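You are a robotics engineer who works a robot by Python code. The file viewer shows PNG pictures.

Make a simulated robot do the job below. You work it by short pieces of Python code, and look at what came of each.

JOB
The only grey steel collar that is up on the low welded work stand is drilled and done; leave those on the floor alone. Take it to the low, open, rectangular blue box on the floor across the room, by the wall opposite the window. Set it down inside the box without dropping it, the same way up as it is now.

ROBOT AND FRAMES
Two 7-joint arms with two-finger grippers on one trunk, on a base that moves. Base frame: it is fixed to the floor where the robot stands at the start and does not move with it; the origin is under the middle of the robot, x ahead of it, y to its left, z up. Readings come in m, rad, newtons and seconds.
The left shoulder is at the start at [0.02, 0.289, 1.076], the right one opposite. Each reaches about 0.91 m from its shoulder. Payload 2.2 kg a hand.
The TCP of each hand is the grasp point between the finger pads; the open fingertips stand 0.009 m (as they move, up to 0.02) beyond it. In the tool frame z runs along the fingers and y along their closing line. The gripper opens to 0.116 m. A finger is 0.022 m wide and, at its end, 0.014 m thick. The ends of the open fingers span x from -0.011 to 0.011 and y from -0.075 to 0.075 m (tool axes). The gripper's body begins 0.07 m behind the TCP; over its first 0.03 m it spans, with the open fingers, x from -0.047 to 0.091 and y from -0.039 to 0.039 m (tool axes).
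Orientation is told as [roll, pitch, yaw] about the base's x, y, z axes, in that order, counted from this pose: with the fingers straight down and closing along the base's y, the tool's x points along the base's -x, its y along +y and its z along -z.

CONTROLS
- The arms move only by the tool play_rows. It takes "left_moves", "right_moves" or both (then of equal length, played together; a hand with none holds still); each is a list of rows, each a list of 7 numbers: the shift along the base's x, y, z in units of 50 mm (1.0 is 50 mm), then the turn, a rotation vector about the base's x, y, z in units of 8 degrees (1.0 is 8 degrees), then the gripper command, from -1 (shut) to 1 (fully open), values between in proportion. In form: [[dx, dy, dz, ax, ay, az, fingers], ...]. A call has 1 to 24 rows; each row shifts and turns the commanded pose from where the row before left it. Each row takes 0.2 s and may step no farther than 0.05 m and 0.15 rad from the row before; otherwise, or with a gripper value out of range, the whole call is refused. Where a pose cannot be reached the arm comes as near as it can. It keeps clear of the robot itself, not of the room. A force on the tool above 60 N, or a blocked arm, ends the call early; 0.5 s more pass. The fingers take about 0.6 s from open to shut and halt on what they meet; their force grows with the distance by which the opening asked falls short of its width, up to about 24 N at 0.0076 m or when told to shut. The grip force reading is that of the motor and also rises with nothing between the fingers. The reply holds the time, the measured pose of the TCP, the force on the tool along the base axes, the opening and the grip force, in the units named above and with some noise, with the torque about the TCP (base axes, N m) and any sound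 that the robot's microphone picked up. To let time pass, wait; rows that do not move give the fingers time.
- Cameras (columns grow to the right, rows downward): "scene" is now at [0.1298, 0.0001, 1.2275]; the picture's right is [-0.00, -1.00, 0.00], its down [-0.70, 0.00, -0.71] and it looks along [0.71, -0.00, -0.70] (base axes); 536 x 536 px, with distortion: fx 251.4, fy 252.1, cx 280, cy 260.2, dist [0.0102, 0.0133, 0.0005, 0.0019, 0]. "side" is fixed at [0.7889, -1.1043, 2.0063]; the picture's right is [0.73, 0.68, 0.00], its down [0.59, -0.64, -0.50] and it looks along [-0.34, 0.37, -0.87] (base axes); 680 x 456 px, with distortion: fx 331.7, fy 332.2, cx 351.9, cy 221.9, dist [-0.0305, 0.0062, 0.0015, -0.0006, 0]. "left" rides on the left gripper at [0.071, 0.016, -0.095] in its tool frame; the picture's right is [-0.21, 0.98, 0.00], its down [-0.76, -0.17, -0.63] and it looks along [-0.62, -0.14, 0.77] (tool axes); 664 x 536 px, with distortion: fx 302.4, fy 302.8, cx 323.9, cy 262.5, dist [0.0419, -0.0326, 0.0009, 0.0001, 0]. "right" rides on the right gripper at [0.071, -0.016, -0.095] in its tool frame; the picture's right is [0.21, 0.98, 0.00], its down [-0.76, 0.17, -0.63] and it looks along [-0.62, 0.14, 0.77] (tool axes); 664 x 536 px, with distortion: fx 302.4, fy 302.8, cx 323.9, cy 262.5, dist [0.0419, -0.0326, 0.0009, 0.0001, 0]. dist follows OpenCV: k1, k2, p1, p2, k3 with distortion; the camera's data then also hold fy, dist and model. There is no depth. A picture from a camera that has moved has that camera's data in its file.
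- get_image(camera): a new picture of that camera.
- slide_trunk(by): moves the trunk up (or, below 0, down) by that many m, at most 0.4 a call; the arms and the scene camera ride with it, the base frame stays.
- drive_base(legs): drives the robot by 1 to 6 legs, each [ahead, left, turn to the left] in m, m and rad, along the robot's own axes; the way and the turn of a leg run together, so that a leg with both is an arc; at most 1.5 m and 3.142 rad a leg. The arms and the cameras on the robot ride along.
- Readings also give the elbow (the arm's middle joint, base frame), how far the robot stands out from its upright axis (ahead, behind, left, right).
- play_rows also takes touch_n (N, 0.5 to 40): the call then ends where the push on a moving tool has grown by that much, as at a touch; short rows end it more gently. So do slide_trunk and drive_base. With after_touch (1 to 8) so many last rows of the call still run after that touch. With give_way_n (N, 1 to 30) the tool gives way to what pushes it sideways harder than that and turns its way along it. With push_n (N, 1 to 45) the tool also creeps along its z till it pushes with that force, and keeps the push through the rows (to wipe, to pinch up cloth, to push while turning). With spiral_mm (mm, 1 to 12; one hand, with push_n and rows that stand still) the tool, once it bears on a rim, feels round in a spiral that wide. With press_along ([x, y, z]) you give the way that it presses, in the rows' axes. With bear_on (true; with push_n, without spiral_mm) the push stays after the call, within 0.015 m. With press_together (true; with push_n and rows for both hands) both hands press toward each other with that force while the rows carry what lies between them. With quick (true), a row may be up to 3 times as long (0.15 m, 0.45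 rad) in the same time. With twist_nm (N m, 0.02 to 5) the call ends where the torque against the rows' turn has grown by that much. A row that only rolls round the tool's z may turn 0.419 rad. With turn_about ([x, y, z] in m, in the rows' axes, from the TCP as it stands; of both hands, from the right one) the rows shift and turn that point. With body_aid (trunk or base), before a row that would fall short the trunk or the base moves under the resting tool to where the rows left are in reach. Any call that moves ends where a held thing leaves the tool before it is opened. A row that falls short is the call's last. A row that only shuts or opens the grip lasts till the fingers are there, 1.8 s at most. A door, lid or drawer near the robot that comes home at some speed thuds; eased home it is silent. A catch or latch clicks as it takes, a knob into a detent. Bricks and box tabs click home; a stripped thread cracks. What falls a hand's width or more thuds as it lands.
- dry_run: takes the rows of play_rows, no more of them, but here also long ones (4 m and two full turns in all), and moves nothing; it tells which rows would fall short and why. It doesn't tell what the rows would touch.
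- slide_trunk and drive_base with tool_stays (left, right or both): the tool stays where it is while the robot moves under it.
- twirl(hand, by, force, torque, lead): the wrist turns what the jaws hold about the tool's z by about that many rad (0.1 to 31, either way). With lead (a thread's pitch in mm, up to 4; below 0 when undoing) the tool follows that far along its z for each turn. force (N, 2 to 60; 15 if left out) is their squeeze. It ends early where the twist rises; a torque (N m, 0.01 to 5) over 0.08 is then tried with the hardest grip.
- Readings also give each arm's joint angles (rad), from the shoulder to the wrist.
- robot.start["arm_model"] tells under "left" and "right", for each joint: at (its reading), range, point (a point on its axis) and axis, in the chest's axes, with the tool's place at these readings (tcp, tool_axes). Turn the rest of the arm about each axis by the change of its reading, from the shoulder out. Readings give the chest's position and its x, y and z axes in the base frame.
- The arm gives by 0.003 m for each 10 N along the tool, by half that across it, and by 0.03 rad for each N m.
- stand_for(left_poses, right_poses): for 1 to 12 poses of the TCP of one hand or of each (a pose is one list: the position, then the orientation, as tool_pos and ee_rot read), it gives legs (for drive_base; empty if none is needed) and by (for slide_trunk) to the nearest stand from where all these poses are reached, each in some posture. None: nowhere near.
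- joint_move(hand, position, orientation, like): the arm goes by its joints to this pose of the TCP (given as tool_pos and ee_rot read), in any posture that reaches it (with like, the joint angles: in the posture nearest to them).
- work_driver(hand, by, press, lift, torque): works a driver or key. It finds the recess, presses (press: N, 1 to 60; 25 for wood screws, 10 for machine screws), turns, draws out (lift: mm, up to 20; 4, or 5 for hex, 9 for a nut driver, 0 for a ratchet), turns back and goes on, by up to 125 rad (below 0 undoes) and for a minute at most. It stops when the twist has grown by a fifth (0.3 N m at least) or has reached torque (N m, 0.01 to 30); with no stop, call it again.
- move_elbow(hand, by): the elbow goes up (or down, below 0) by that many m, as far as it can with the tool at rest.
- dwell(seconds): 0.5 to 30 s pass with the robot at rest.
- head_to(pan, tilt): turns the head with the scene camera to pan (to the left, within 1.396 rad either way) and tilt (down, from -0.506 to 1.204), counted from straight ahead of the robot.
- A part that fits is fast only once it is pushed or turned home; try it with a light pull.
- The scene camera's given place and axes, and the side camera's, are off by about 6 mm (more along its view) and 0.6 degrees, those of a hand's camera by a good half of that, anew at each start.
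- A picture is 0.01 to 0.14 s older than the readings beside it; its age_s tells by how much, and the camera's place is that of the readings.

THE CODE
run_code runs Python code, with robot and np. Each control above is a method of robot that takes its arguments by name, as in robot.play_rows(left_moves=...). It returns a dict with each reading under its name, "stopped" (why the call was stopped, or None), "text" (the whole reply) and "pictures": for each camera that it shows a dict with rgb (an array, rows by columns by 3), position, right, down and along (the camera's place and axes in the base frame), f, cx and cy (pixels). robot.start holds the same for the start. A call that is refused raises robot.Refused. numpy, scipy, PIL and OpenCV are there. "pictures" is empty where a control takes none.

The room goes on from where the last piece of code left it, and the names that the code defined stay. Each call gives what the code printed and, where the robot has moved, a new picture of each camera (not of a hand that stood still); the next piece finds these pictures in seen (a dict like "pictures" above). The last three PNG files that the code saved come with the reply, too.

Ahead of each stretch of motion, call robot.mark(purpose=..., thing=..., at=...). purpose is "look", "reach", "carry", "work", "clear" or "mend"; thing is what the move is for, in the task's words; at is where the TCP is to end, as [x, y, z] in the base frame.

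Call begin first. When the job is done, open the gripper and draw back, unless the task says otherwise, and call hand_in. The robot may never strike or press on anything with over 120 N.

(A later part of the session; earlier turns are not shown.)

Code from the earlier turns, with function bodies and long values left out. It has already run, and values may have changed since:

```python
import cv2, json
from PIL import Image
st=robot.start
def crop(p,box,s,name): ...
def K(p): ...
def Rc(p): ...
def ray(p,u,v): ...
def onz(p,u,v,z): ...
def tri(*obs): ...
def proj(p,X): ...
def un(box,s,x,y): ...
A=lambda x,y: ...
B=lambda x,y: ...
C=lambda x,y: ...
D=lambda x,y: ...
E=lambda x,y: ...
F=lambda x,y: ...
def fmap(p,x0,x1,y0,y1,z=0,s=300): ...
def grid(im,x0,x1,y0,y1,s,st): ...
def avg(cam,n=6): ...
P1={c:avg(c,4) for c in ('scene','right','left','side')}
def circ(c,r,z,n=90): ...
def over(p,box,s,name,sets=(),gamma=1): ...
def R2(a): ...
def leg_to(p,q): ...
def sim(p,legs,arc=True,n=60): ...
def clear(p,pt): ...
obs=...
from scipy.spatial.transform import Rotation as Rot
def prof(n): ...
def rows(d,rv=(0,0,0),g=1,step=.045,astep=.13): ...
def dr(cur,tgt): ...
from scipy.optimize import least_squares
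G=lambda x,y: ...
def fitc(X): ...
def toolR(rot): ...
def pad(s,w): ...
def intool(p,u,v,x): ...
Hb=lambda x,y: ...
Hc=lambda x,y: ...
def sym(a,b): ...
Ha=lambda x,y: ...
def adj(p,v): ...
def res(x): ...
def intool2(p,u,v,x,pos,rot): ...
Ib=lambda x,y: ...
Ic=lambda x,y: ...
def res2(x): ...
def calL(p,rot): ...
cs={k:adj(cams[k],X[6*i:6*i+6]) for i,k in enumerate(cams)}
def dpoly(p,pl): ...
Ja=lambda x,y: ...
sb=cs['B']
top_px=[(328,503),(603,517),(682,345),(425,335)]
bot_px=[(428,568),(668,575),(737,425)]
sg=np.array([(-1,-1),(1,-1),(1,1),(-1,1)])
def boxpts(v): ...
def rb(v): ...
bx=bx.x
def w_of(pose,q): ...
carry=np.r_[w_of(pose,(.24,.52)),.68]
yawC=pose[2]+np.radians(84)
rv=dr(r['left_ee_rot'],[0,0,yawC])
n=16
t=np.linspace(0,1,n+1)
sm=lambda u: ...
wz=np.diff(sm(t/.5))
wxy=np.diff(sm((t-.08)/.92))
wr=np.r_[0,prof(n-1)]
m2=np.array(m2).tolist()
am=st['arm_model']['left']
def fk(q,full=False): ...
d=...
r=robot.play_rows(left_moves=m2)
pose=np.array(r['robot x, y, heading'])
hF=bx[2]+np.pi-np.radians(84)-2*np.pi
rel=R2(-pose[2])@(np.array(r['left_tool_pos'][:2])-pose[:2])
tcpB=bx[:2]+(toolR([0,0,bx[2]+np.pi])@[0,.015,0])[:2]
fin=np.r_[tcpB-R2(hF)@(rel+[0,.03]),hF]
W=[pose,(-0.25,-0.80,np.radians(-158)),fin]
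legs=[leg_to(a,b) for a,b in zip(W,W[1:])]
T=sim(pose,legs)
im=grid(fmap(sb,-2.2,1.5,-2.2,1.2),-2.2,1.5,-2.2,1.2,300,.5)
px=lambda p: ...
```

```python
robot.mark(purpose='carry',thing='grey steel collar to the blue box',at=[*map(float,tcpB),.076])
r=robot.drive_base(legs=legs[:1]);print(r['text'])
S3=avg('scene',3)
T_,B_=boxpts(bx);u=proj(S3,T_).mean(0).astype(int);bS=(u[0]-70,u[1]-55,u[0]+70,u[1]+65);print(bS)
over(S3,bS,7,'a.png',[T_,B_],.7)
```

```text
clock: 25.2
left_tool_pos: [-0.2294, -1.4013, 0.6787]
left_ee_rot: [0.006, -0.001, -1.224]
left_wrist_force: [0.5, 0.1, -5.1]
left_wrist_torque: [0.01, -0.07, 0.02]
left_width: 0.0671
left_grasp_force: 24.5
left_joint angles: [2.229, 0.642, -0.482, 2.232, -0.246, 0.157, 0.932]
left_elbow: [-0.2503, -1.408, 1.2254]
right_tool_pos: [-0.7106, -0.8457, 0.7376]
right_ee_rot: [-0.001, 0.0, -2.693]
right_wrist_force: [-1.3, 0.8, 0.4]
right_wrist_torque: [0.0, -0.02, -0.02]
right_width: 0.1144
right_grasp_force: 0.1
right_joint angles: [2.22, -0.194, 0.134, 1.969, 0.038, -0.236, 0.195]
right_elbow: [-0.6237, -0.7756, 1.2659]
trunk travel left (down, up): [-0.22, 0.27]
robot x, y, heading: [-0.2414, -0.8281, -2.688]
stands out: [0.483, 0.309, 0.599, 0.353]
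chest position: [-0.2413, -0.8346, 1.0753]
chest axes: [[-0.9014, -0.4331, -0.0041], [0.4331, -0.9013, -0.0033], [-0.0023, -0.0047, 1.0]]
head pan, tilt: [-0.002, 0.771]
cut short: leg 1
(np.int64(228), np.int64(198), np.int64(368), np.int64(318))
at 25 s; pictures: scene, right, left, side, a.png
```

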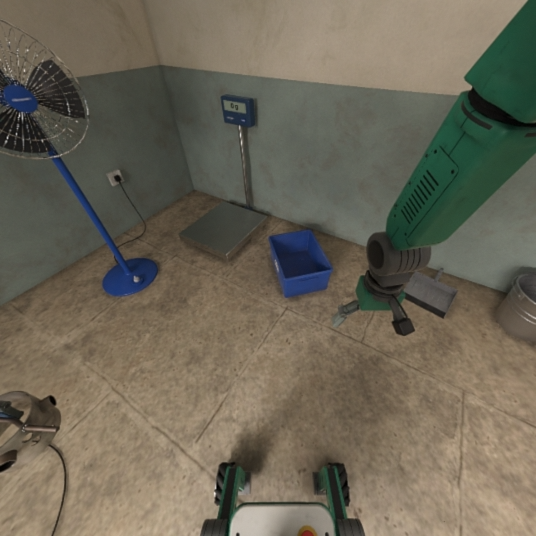

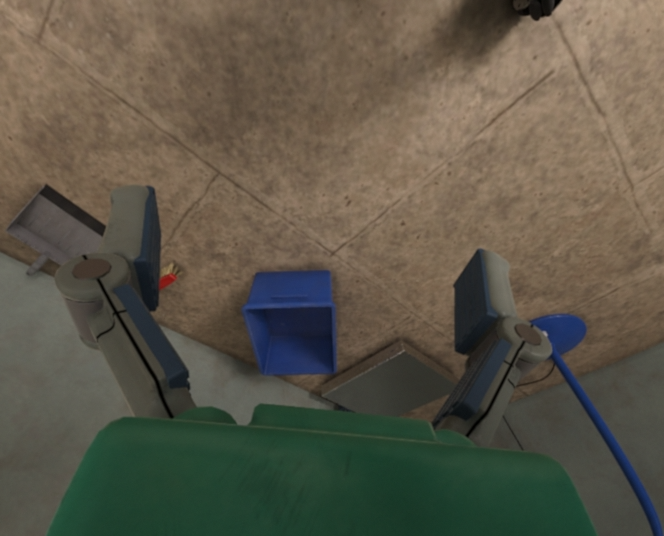

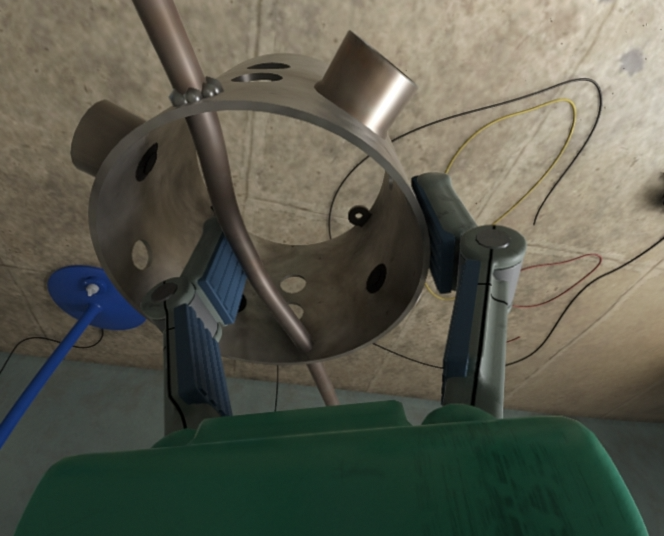

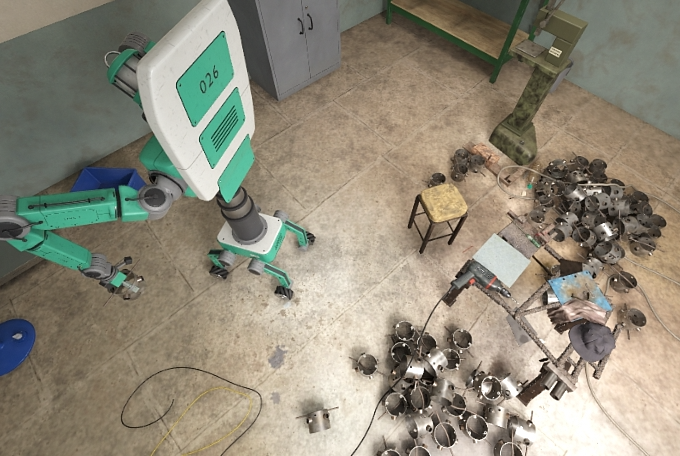

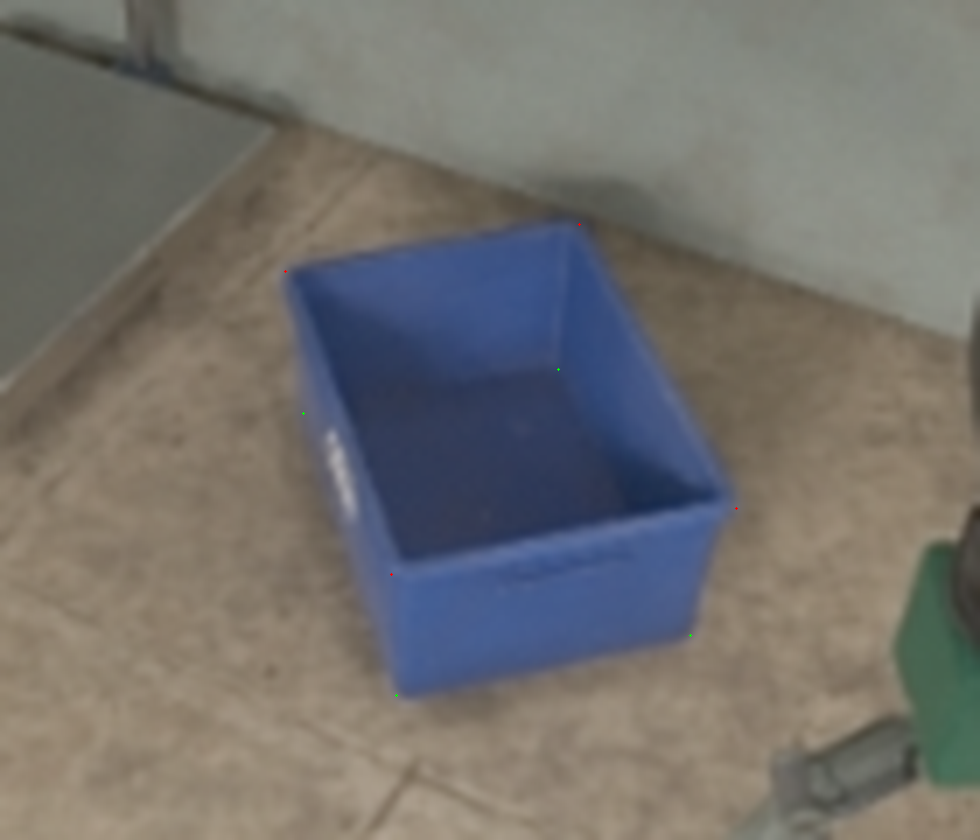

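```python
print(r['stopped'])
ax=np.array(r['chest axes'])[0];pose=np.array(r['robot x, y, heading']);pose[2]=np.arctan2(ax[1],ax[0])
lg=leg_to(pose,fin);print(lg)
T=sim(pose,[lg]);edge=[a[:2]+(b[:2]-a[:2])*k for a,b in zip(T_,np.roll(T_,1,0)) for k in np.linspace(0,1,8)]
cl=min(clear(p,e) for p in T for e in edge);print('clearance',cl);assert cl>.08
robot.mark(purpose='carry',thing='grey steel collar to the blue box',at=[*map(float,tcpB),.076])
r=robot.drive_base(legs=[lg]);print(r['stopped'],r['text'])
```

```text
None
[0.6194446008906727, 0.35276809407635074, -1.2180506883797713]
clearance 0.11052053430559636
None clock: 29.0
left_tool_pos: [-1.4033, -1.2674, 0.6792]
left_ee_rot: [0.006, -0.003, -2.452]
left_wrist_force: [0.1, -0.1, -5.7]
left_wrist_torque: [-0.06, -0.1, -0.02]
left_width: 0.0671
left_grasp_force: 23.2
left_joint angles: [2.231, 0.635, -0.482, 2.239, -0.243, 0.161, 0.934]
left_elbow: [-1.416, -1.2511, 1.2282]
right_tool_pos: [-1.0438, -0.6272, 0.7374]
right_ee_rot: [-0.002, 0.003, 2.363]
right_wrist_force: [-0.2, 0.4, -0.4]
right_wrist_torque: [-0.02, 0.0, 0.0]
right_width: 0.1144
right_grasp_force: 0.0
right_joint angles: [2.218, -0.187, 0.133, 1.972, 0.037, -0.232, 0.192]
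right_elbow: [-0.9458, -0.6836, 1.2655]
trunk travel left (down, up): [-0.22, 0.27]
robot x, y, heading: [-0.8669, -1.066, 2.361]
stands out: [0.483, 0.315, 0.6, 0.35]
chest position: [-0.8767, -1.0656, 1.0741]
chest axes: [[-0.7122, 0.7019, -0.0053], [-0.7019, -0.7122, -0.0051], [-0.0074, 0.0001, 1.0]]
head pan, tilt: [-0.002, 0.773]
cut short: leg 1
at 29 s; pictures: scene, right, left, side
```

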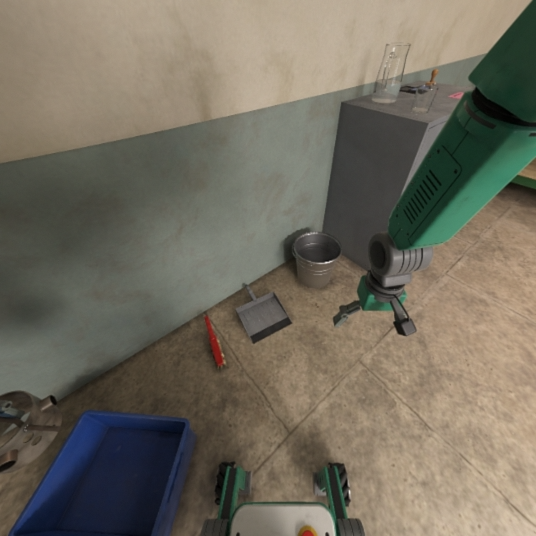

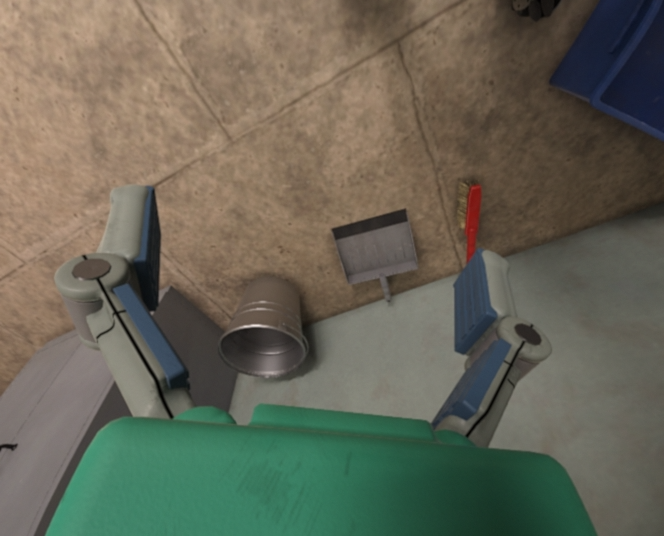

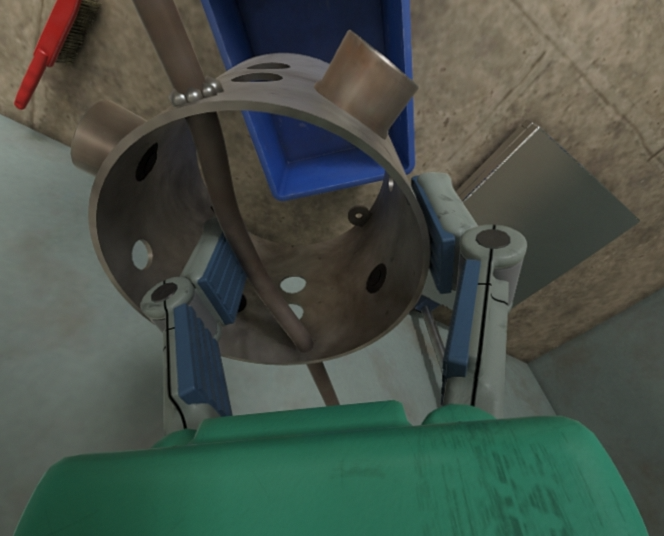

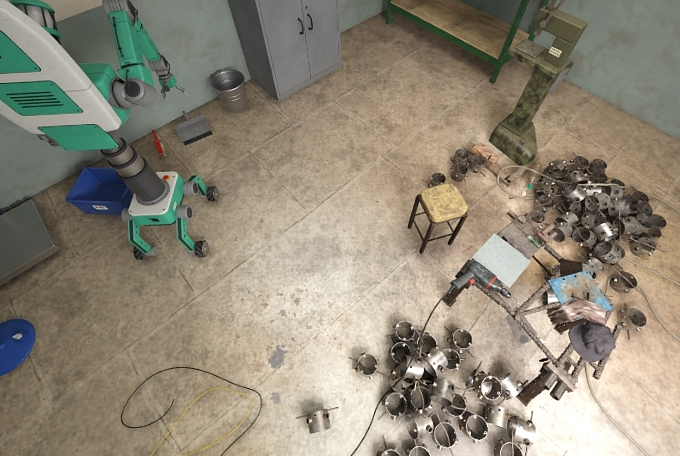

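```python
robot.mark(purpose='carry',thing='grey steel collar into the blue box',at=[*map(float,tcpB),.076])
r=robot.slide_trunk(by=-0.215);print(r['stopped'],r['text'])
S4=avg('scene',3);L4=calL(avg('left',3),r['left_ee_rot'])
def outline(Q): return np.array([a+(b-a)*k for a,b in zip(Q,np.roll(Q,1,0)) for k in np.linspace(0,1,25)])
over(S4,(0,320,280,536),4,'a.png',[outline(T_),outline(B_)],.6)
over(L4,(0,0,664,400),2,'b.png',[outline(T_),outline(B_)],.6)
d=np.r_[tcpB,.06]-np.array(r['left_tool_pos']);print(d)
print(robot.dry_run(left_moves=rows(d,g=-1,step=.035))['text'])
```

```text
None clock: 32.2
left_tool_pos: [-1.4016, -1.2668, 0.4648]
left_ee_rot: [0.005, -0.001, -2.448]
left_wrist_force: [0.5, 0.9, -6.2]
left_wrist_torque: [-0.12, -0.08, -0.04]
left_width: 0.0671
left_grasp_force: 23.6
left_joint angles: [2.225, 0.639, -0.48, 2.232, -0.26, 0.159, 0.951]
left_elbow: [-1.4164, -1.2505, 1.012]
right_tool_pos: [-1.0428, -0.6276, 0.5237]
right_ee_rot: [-0.002, 0.001, 2.363]
right_wrist_force: [0.3, -0.7, -0.3]
right_wrist_torque: [-0.01, -0.02, 0.01]
right_width: 0.1144
right_grasp_force: 0.0
right_joint angles: [2.217, -0.192, 0.133, 1.965, 0.044, -0.236, 0.19]
right_elbow: [-0.9477, -0.6866, 1.0539]
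trunk travel left (down, up): [-0.005, 0.485]
robot x, y, heading: [-0.8666, -1.066, 2.361]
stands out: [0.483, 0.314, 0.598, 0.353]
chest position: [-0.8723, -1.0675, 0.8605]
chest axes: [[-0.7124, 0.7017, -0.0039], [-0.7017, -0.7125, -0.0033], [-0.0051, 0.0004, 1.0]]
head pan, tilt: [-0.002, 0.771]
[-0.02310904 -0.02321384 -0.4048    ]
every row is in reach
at 32 s; pictures: scene, right, left, side, a.png, b.png
```

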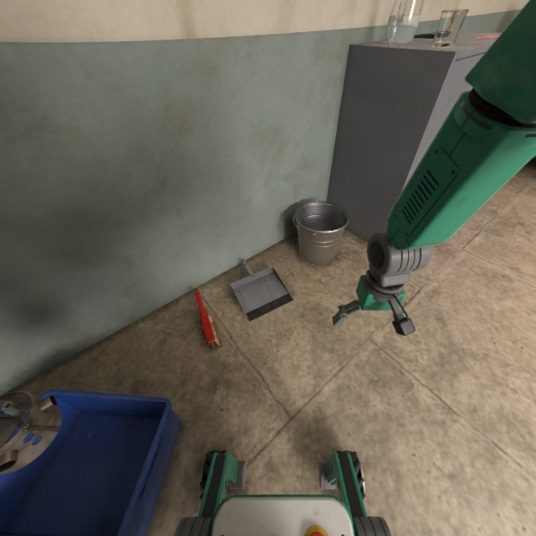

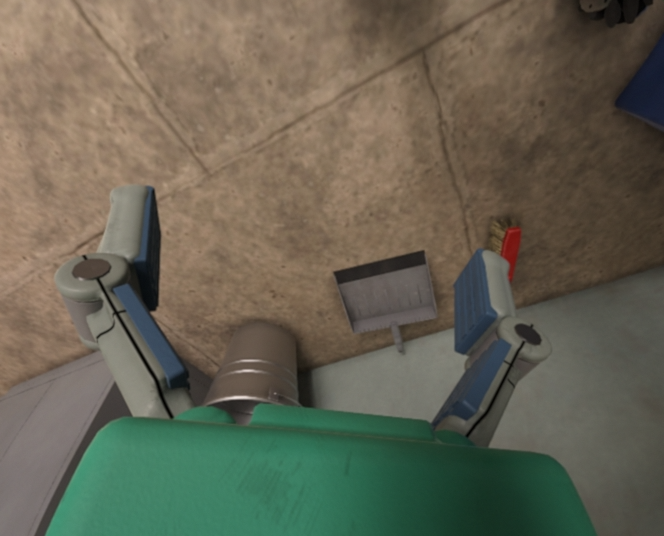

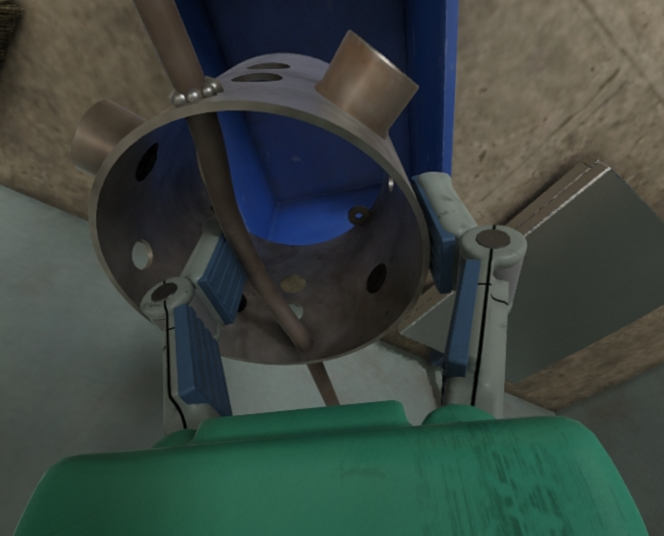

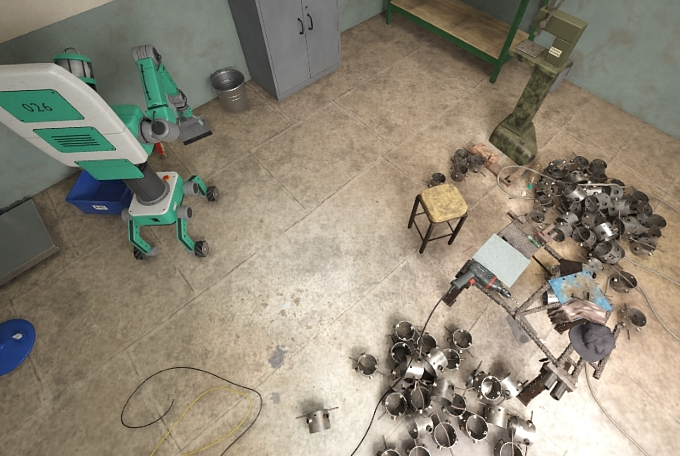

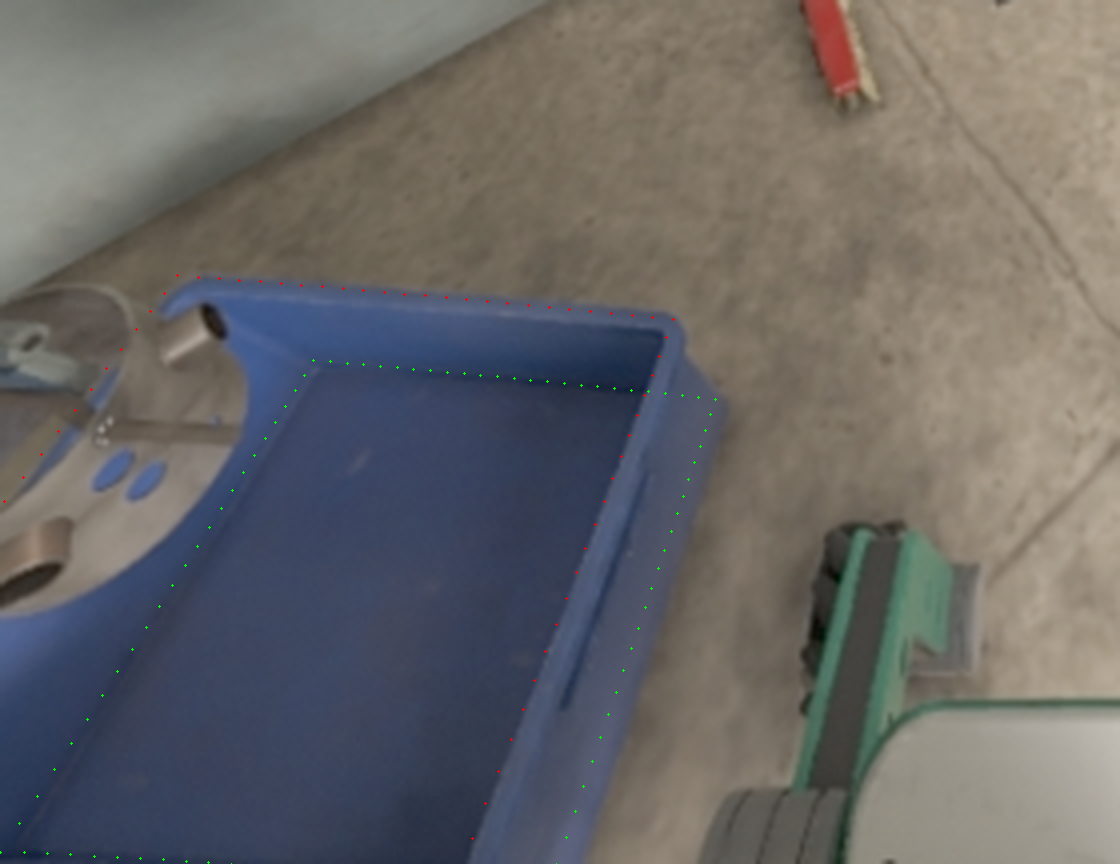

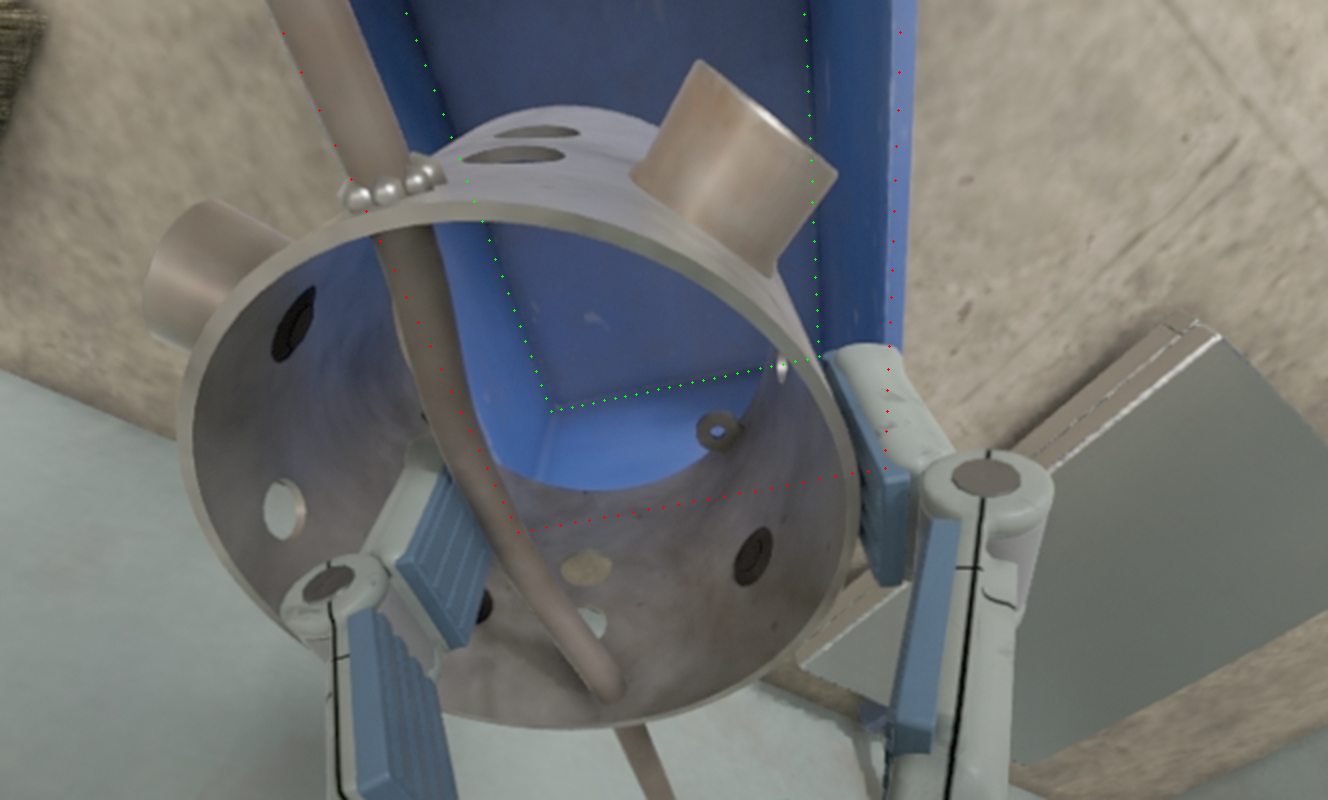

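```python
put=np.array([-1.418,-1.287,.076])
robot.mark(purpose='carry',thing='grey steel collar into the blue box',at=put.tolist())
r=robot.play_rows(left_moves=rows(put+[0,0,.03]-np.array(r['left_tool_pos']),dr(r['left_ee_rot'],[0,0,r['left_ee_rot'][2]]),g=-1,step=.032))
print(r['stopped'],r['left_tool_pos'],r['left_ee_rot'],r['left_wrist_force'],r['left_width'])
assert r['stopped'] is None and r['left_wrist_force'][2]<-3.5 and np.linalg.norm(np.array(r['left_tool_pos'][:2])-put[:2])<.015
r=robot.play_rows(left_moves=[[0,0,-.06,0,0,0,-1]]*15,touch_n=4);print(r['stopped'],r['text'])
```

```text
None [-1.4156, -1.2879, 0.1077] [0.002, 0.002, -2.449] [0.0, 0.2, -5.4] 0.0671
stopped in row 12 (left hand): the force on the tool changed by as much as was asked; the commanded pose now lies on the row's line, as far along as the tool got clock: 38.9
left_tool_pos: [-1.4186, -1.2871, 0.077]
left_ee_rot: [-0.001, 0.0, -2.451]
left_wrist_force: [1.7, 0.7, -3.3]
left_wrist_torque: [0.14, 0.02, -0.06]
left_width: 0.0671
left_grasp_force: 23.5
left_joint angles: [0.705, 0.677, 0.668, 0.855, -0.328, -0.079, 0.883]
left_elbow: [-1.3579, -1.2887, 0.6197]
right_tool_pos: [-1.0442, -0.627, 0.5233]
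right_ee_rot: [-0.002, 0.001, 2.363]
right_wrist_force: [0.2, -0.6, 0.6]
right_wrist_torque: [0.01, 0.0, -0.01]
right_width: 0.1144
right_grasp_force: 0.1
right_joint angles: [2.217, -0.194, 0.133, 1.965, 0.045, -0.236, 0.192]
right_elbow: [-0.9477, -0.6866, 1.0539]
left joints allow a turn about the tool's z of: [4.538, -3.316]
trunk travel left (down, up): [-0.005, 0.485]
robot x, y, heading: [-0.8666, -1.066, 2.361]
stands out: [0.482, 0.315, 0.601, 0.353]
chest position: [-0.872, -1.0676, 0.8603]
chest axes: [[-0.7124, 0.7017, -0.0036], [-0.7017, -0.7124, -0.0031], [-0.0048, 0.0003, 1.0]]
head pan, tilt: [-0.002, 0.771]
stopped in row 12 (left hand): the force on the tool changed by as much as was asked; the commanded pose now lies on the row's line, as far along as the tool got
at 39 s; pictures: scene, left, side
```

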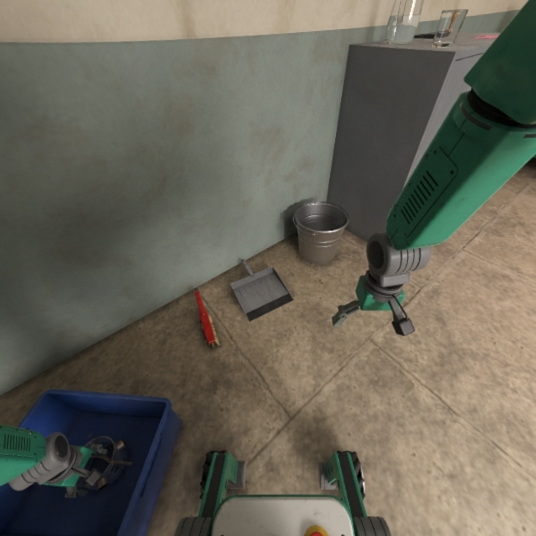

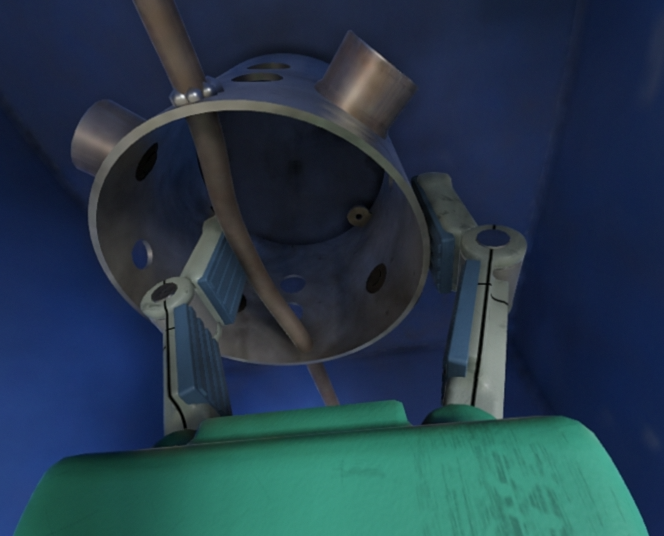

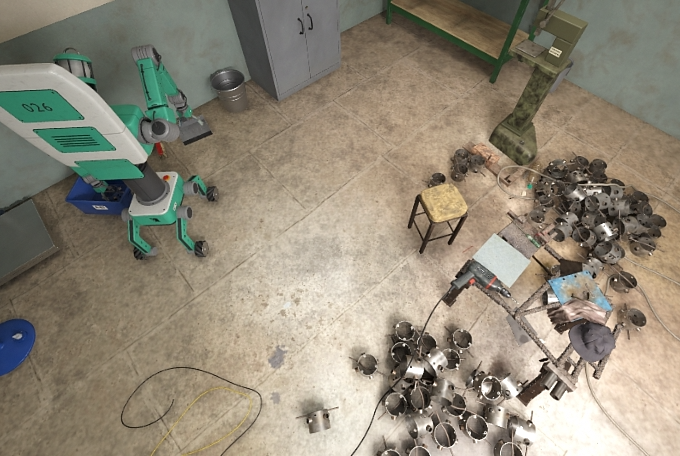

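```python
robot.mark(purpose='clear',thing='grey steel collar in the blue box',at=[-1.4186,-1.2871,.076])
r=robot.play_rows(left_moves=[[0,0,-.02,0,0,0,-1],[0,0,0,0,0,0,.46],[0,0,0,0,0,0,.46]]);print(r['stopped'],r['text'])
```

```text
None clock: 40.0
left_tool_pos: [-1.4188, -1.2878, 0.075]
left_ee_rot: [-0.001, 0.002, -2.451]
left_wrist_force: [-0.5, -0.2, -0.6]
left_mean force: [0.08, -0.21, -0.39]
left_wrist_torque: [0.03, 0.04, -0.02]
left_width: 0.0829
left_grasp_force: 0.1
left_joint angles: [0.689, 0.675, 0.689, 0.834, -0.33, -0.093, 0.873]
left_elbow: [-1.3545, -1.291, 0.6191]
right_tool_pos: [-1.044, -0.6268, 0.5233]
right_ee_rot: [-0.002, 0.001, 2.363]
right_wrist_force: [0.5, 0.1, -0.1]
right_mean force: [0.04, 0.04, 0.42]
right_wrist_torque: [0.0, -0.02, -0.02]
right_width: 0.1144
right_grasp_force: 0.1
right_joint angles: [2.217, -0.195, 0.133, 1.965, 0.045, -0.236, 0.192]
right_elbow: [-0.9491, -0.6861, 1.0528]
left joints allow a turn about the tool's z of: [4.538, -3.316]
trunk travel left (down, up): [-0.005, 0.485]
robot x, y, heading: [-0.8666, -1.066, 2.361]
stands out: [0.482, 0.314, 0.6, 0.354]
chest position: [-0.8722, -1.0667, 0.8605]
chest axes: [[-0.7124, 0.7017, -0.0034], [-0.7017, -0.7124, -0.0024], [-0.0041, 0.0006, 1.0]]
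head pan, tilt: [-0.002, 0.771]
at 40 s; pictures: scene, left, side
```

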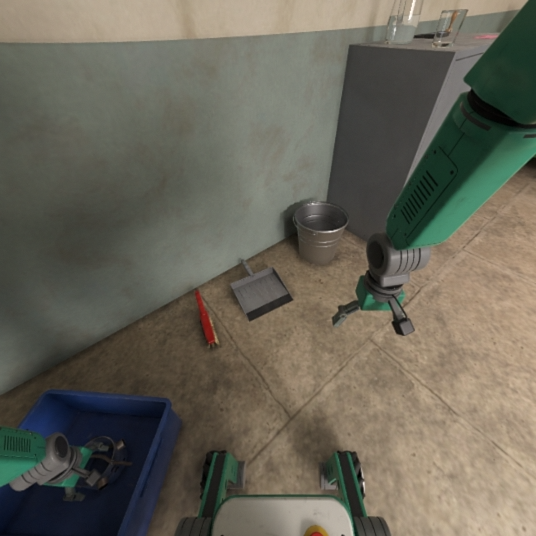

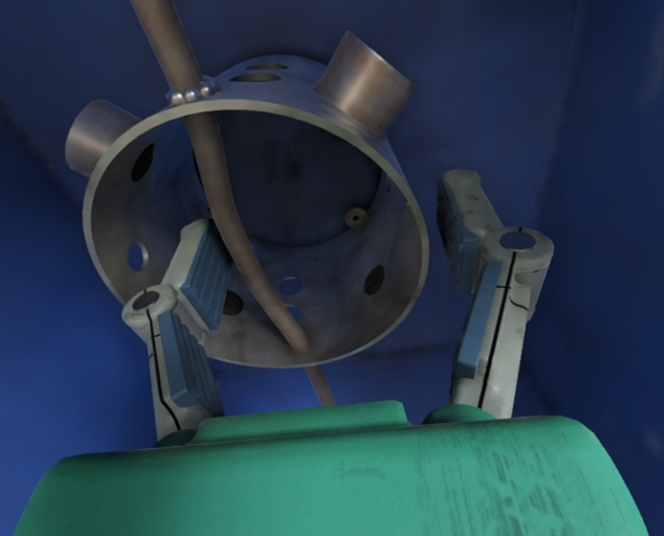

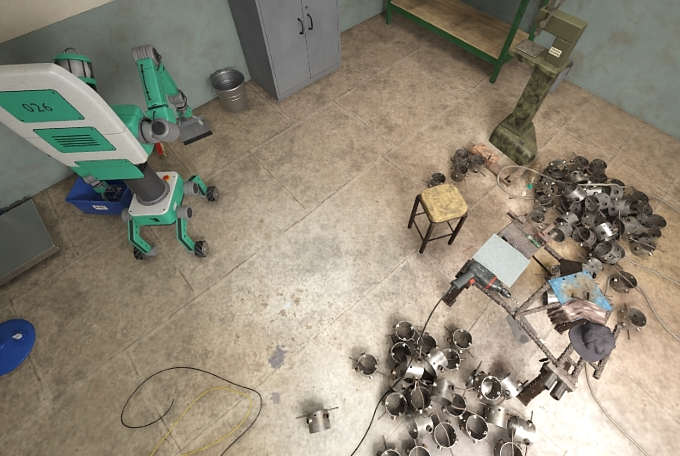

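```python
dz=[.006,.012,.016,.02,.03,.04,.04,.04,.04,.03,.015]
robot.mark(purpose='clear',thing='grey steel collar in the blue box',at=[-1.4188,-1.2878,.075+sum(dz)])
r=robot.play_rows(left_moves=[[0,0,z/.05,0,0,0,.46 if i<6 else 1] for i,z in enumerate(dz)]);print(r['stopped'],r['text'])
S5=avg('scene',3);over(S5,(0,320,280,536),4,'a.png',[outline(T_),outline(B_)],.6)
sd=avg('side',3)
a=np.asarray(P1['side']['rgb'])[130:456,280:680];b=np.asarray(sd['rgb'])[130:456,280:680]
Image.fromarray(np.hstack([a,b,np.clip(np.abs(a-b*a.mean()/b.mean())*3,0,255)]).astype(np.uint8)).resize((1800,489)).save('b.png')
```

```text
None clock: 42.7
left_tool_pos: [-1.418, -1.288, 0.3662]
left_ee_rot: [0.0, 0.003, -2.45]
left_wrist_force: [0.4, -0.1, -0.2]
left_wrist_torque: [0.01, 0.0, 0.0]
left_width: 0.114
left_grasp_force: 0.1
left_joint angles: [1.901, 0.805, -0.278, 1.977, -0.195, 0.187, 0.822]
left_elbow: [-1.446, -1.2797, 0.9126]
right_tool_pos: [-1.044, -0.6269, 0.5232]
right_ee_rot: [-0.002, 0.001, 2.363]
right_wrist_force: [0.1, 0.3, -0.5]
right_wrist_torque: [-0.02, -0.02, 0.01]
right_width: 0.1144
right_grasp_force: 0.1
right_joint angles: [2.217, -0.194, 0.133, 1.965, 0.045, -0.236, 0.192]
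right_elbow: [-0.9467, -0.6857, 1.0508]
left joints allow a turn about the tool's z of: [5.934, -4.014]
trunk travel left (down, up): [-0.005, 0.485]
robot x, y, heading: [-0.8666, -1.066, 2.361]
stands out: [0.482, 0.314, 0.633, 0.354]
chest position: [-0.8725, -1.0668, 0.8605]
chest axes: [[-0.7125, 0.7017, -0.0036], [-0.7017, -0.7125, -0.0027], [-0.0045, 0.0006, 1.0]]
head pan, tilt: [-0.002, 0.771]
at 43 s; pictures: scene, left, side, a.png, b.png
```

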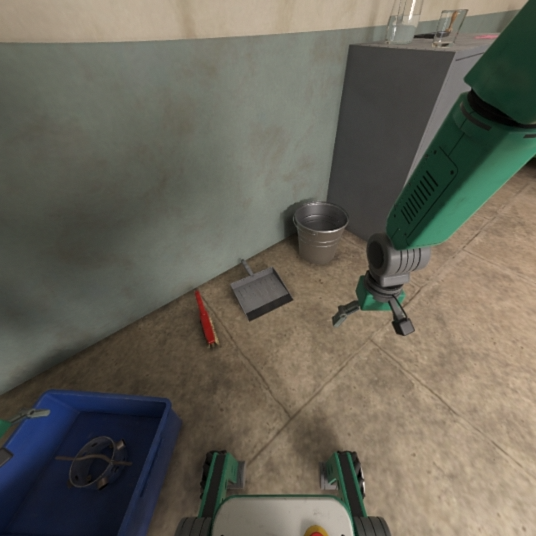

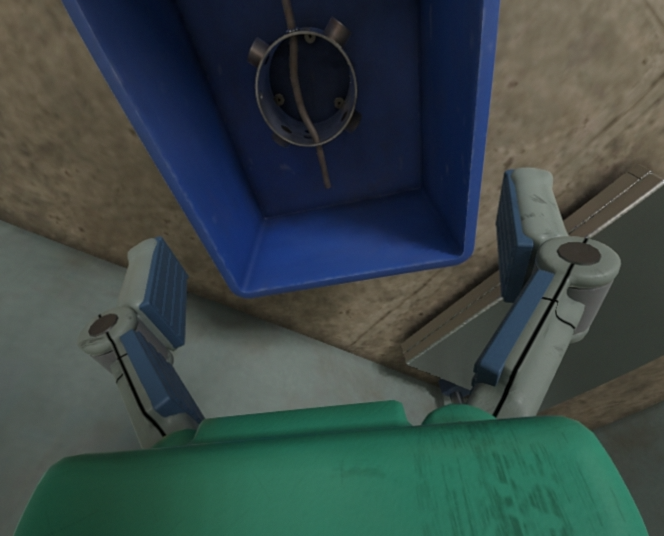

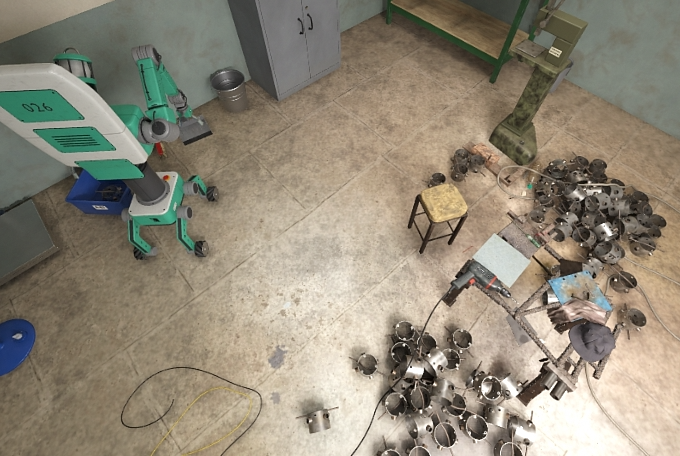

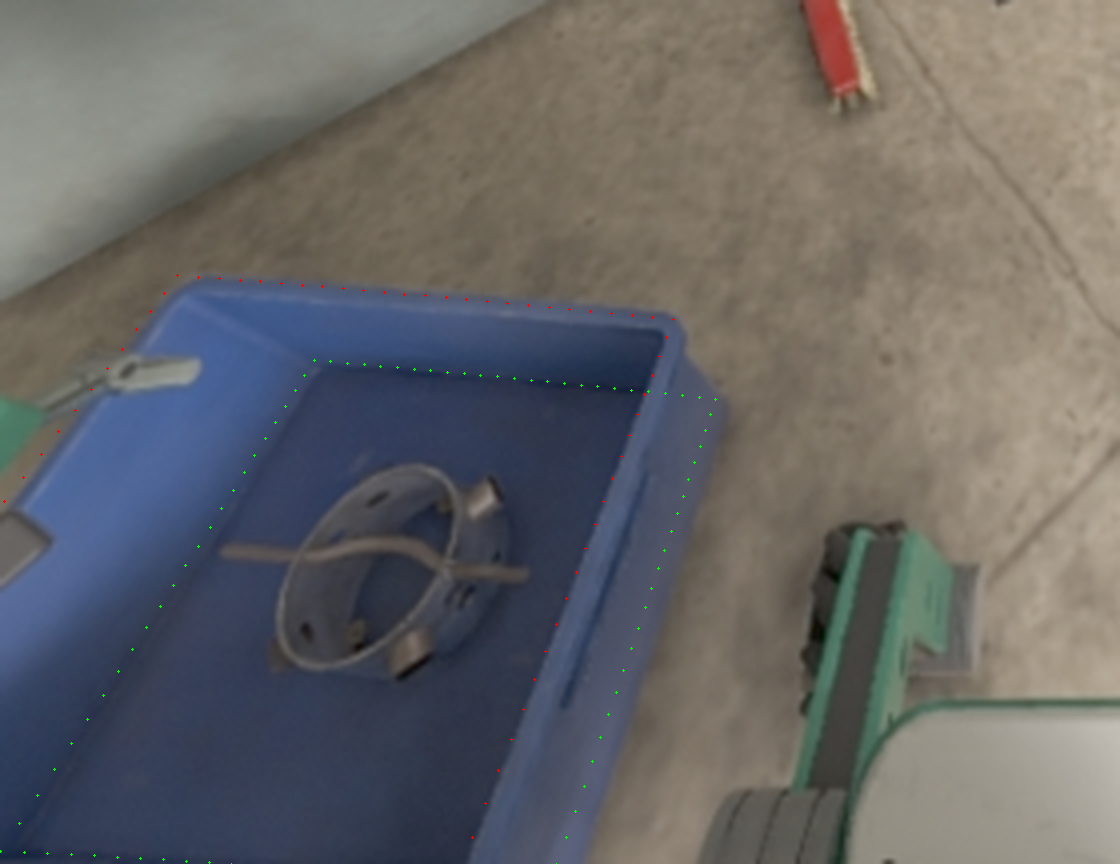

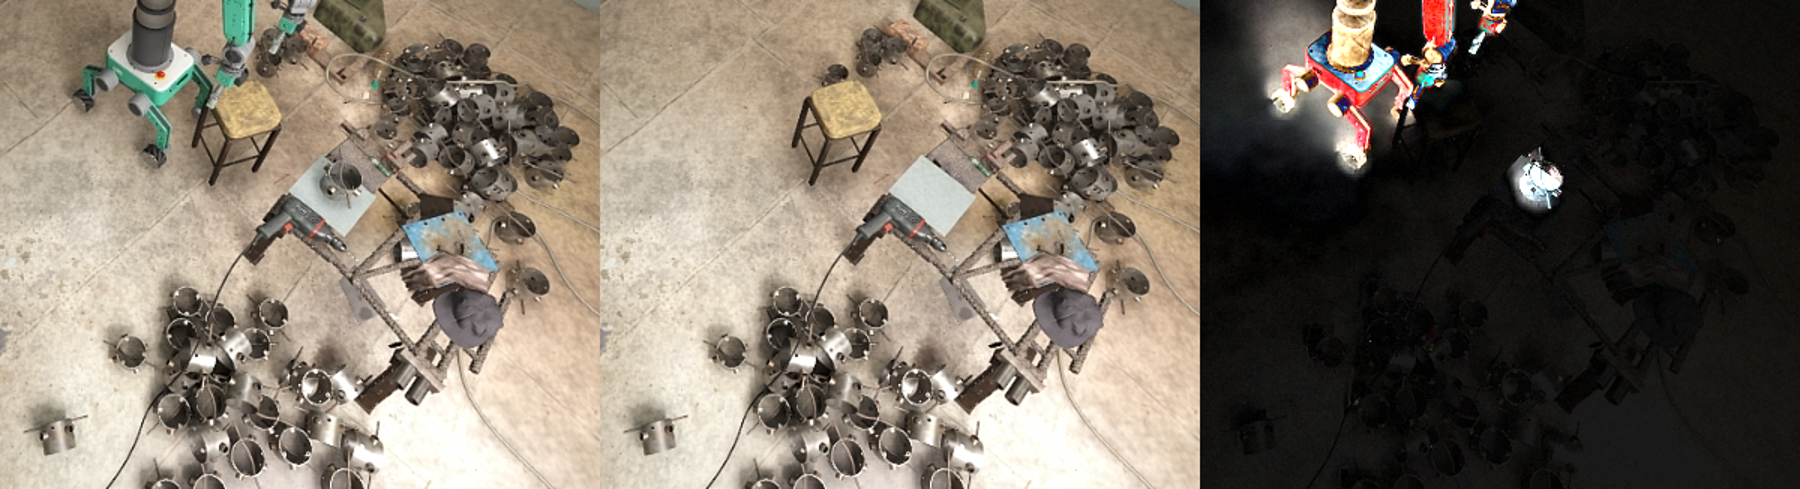

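Request:
hand_in()

```text
Handed in.
```

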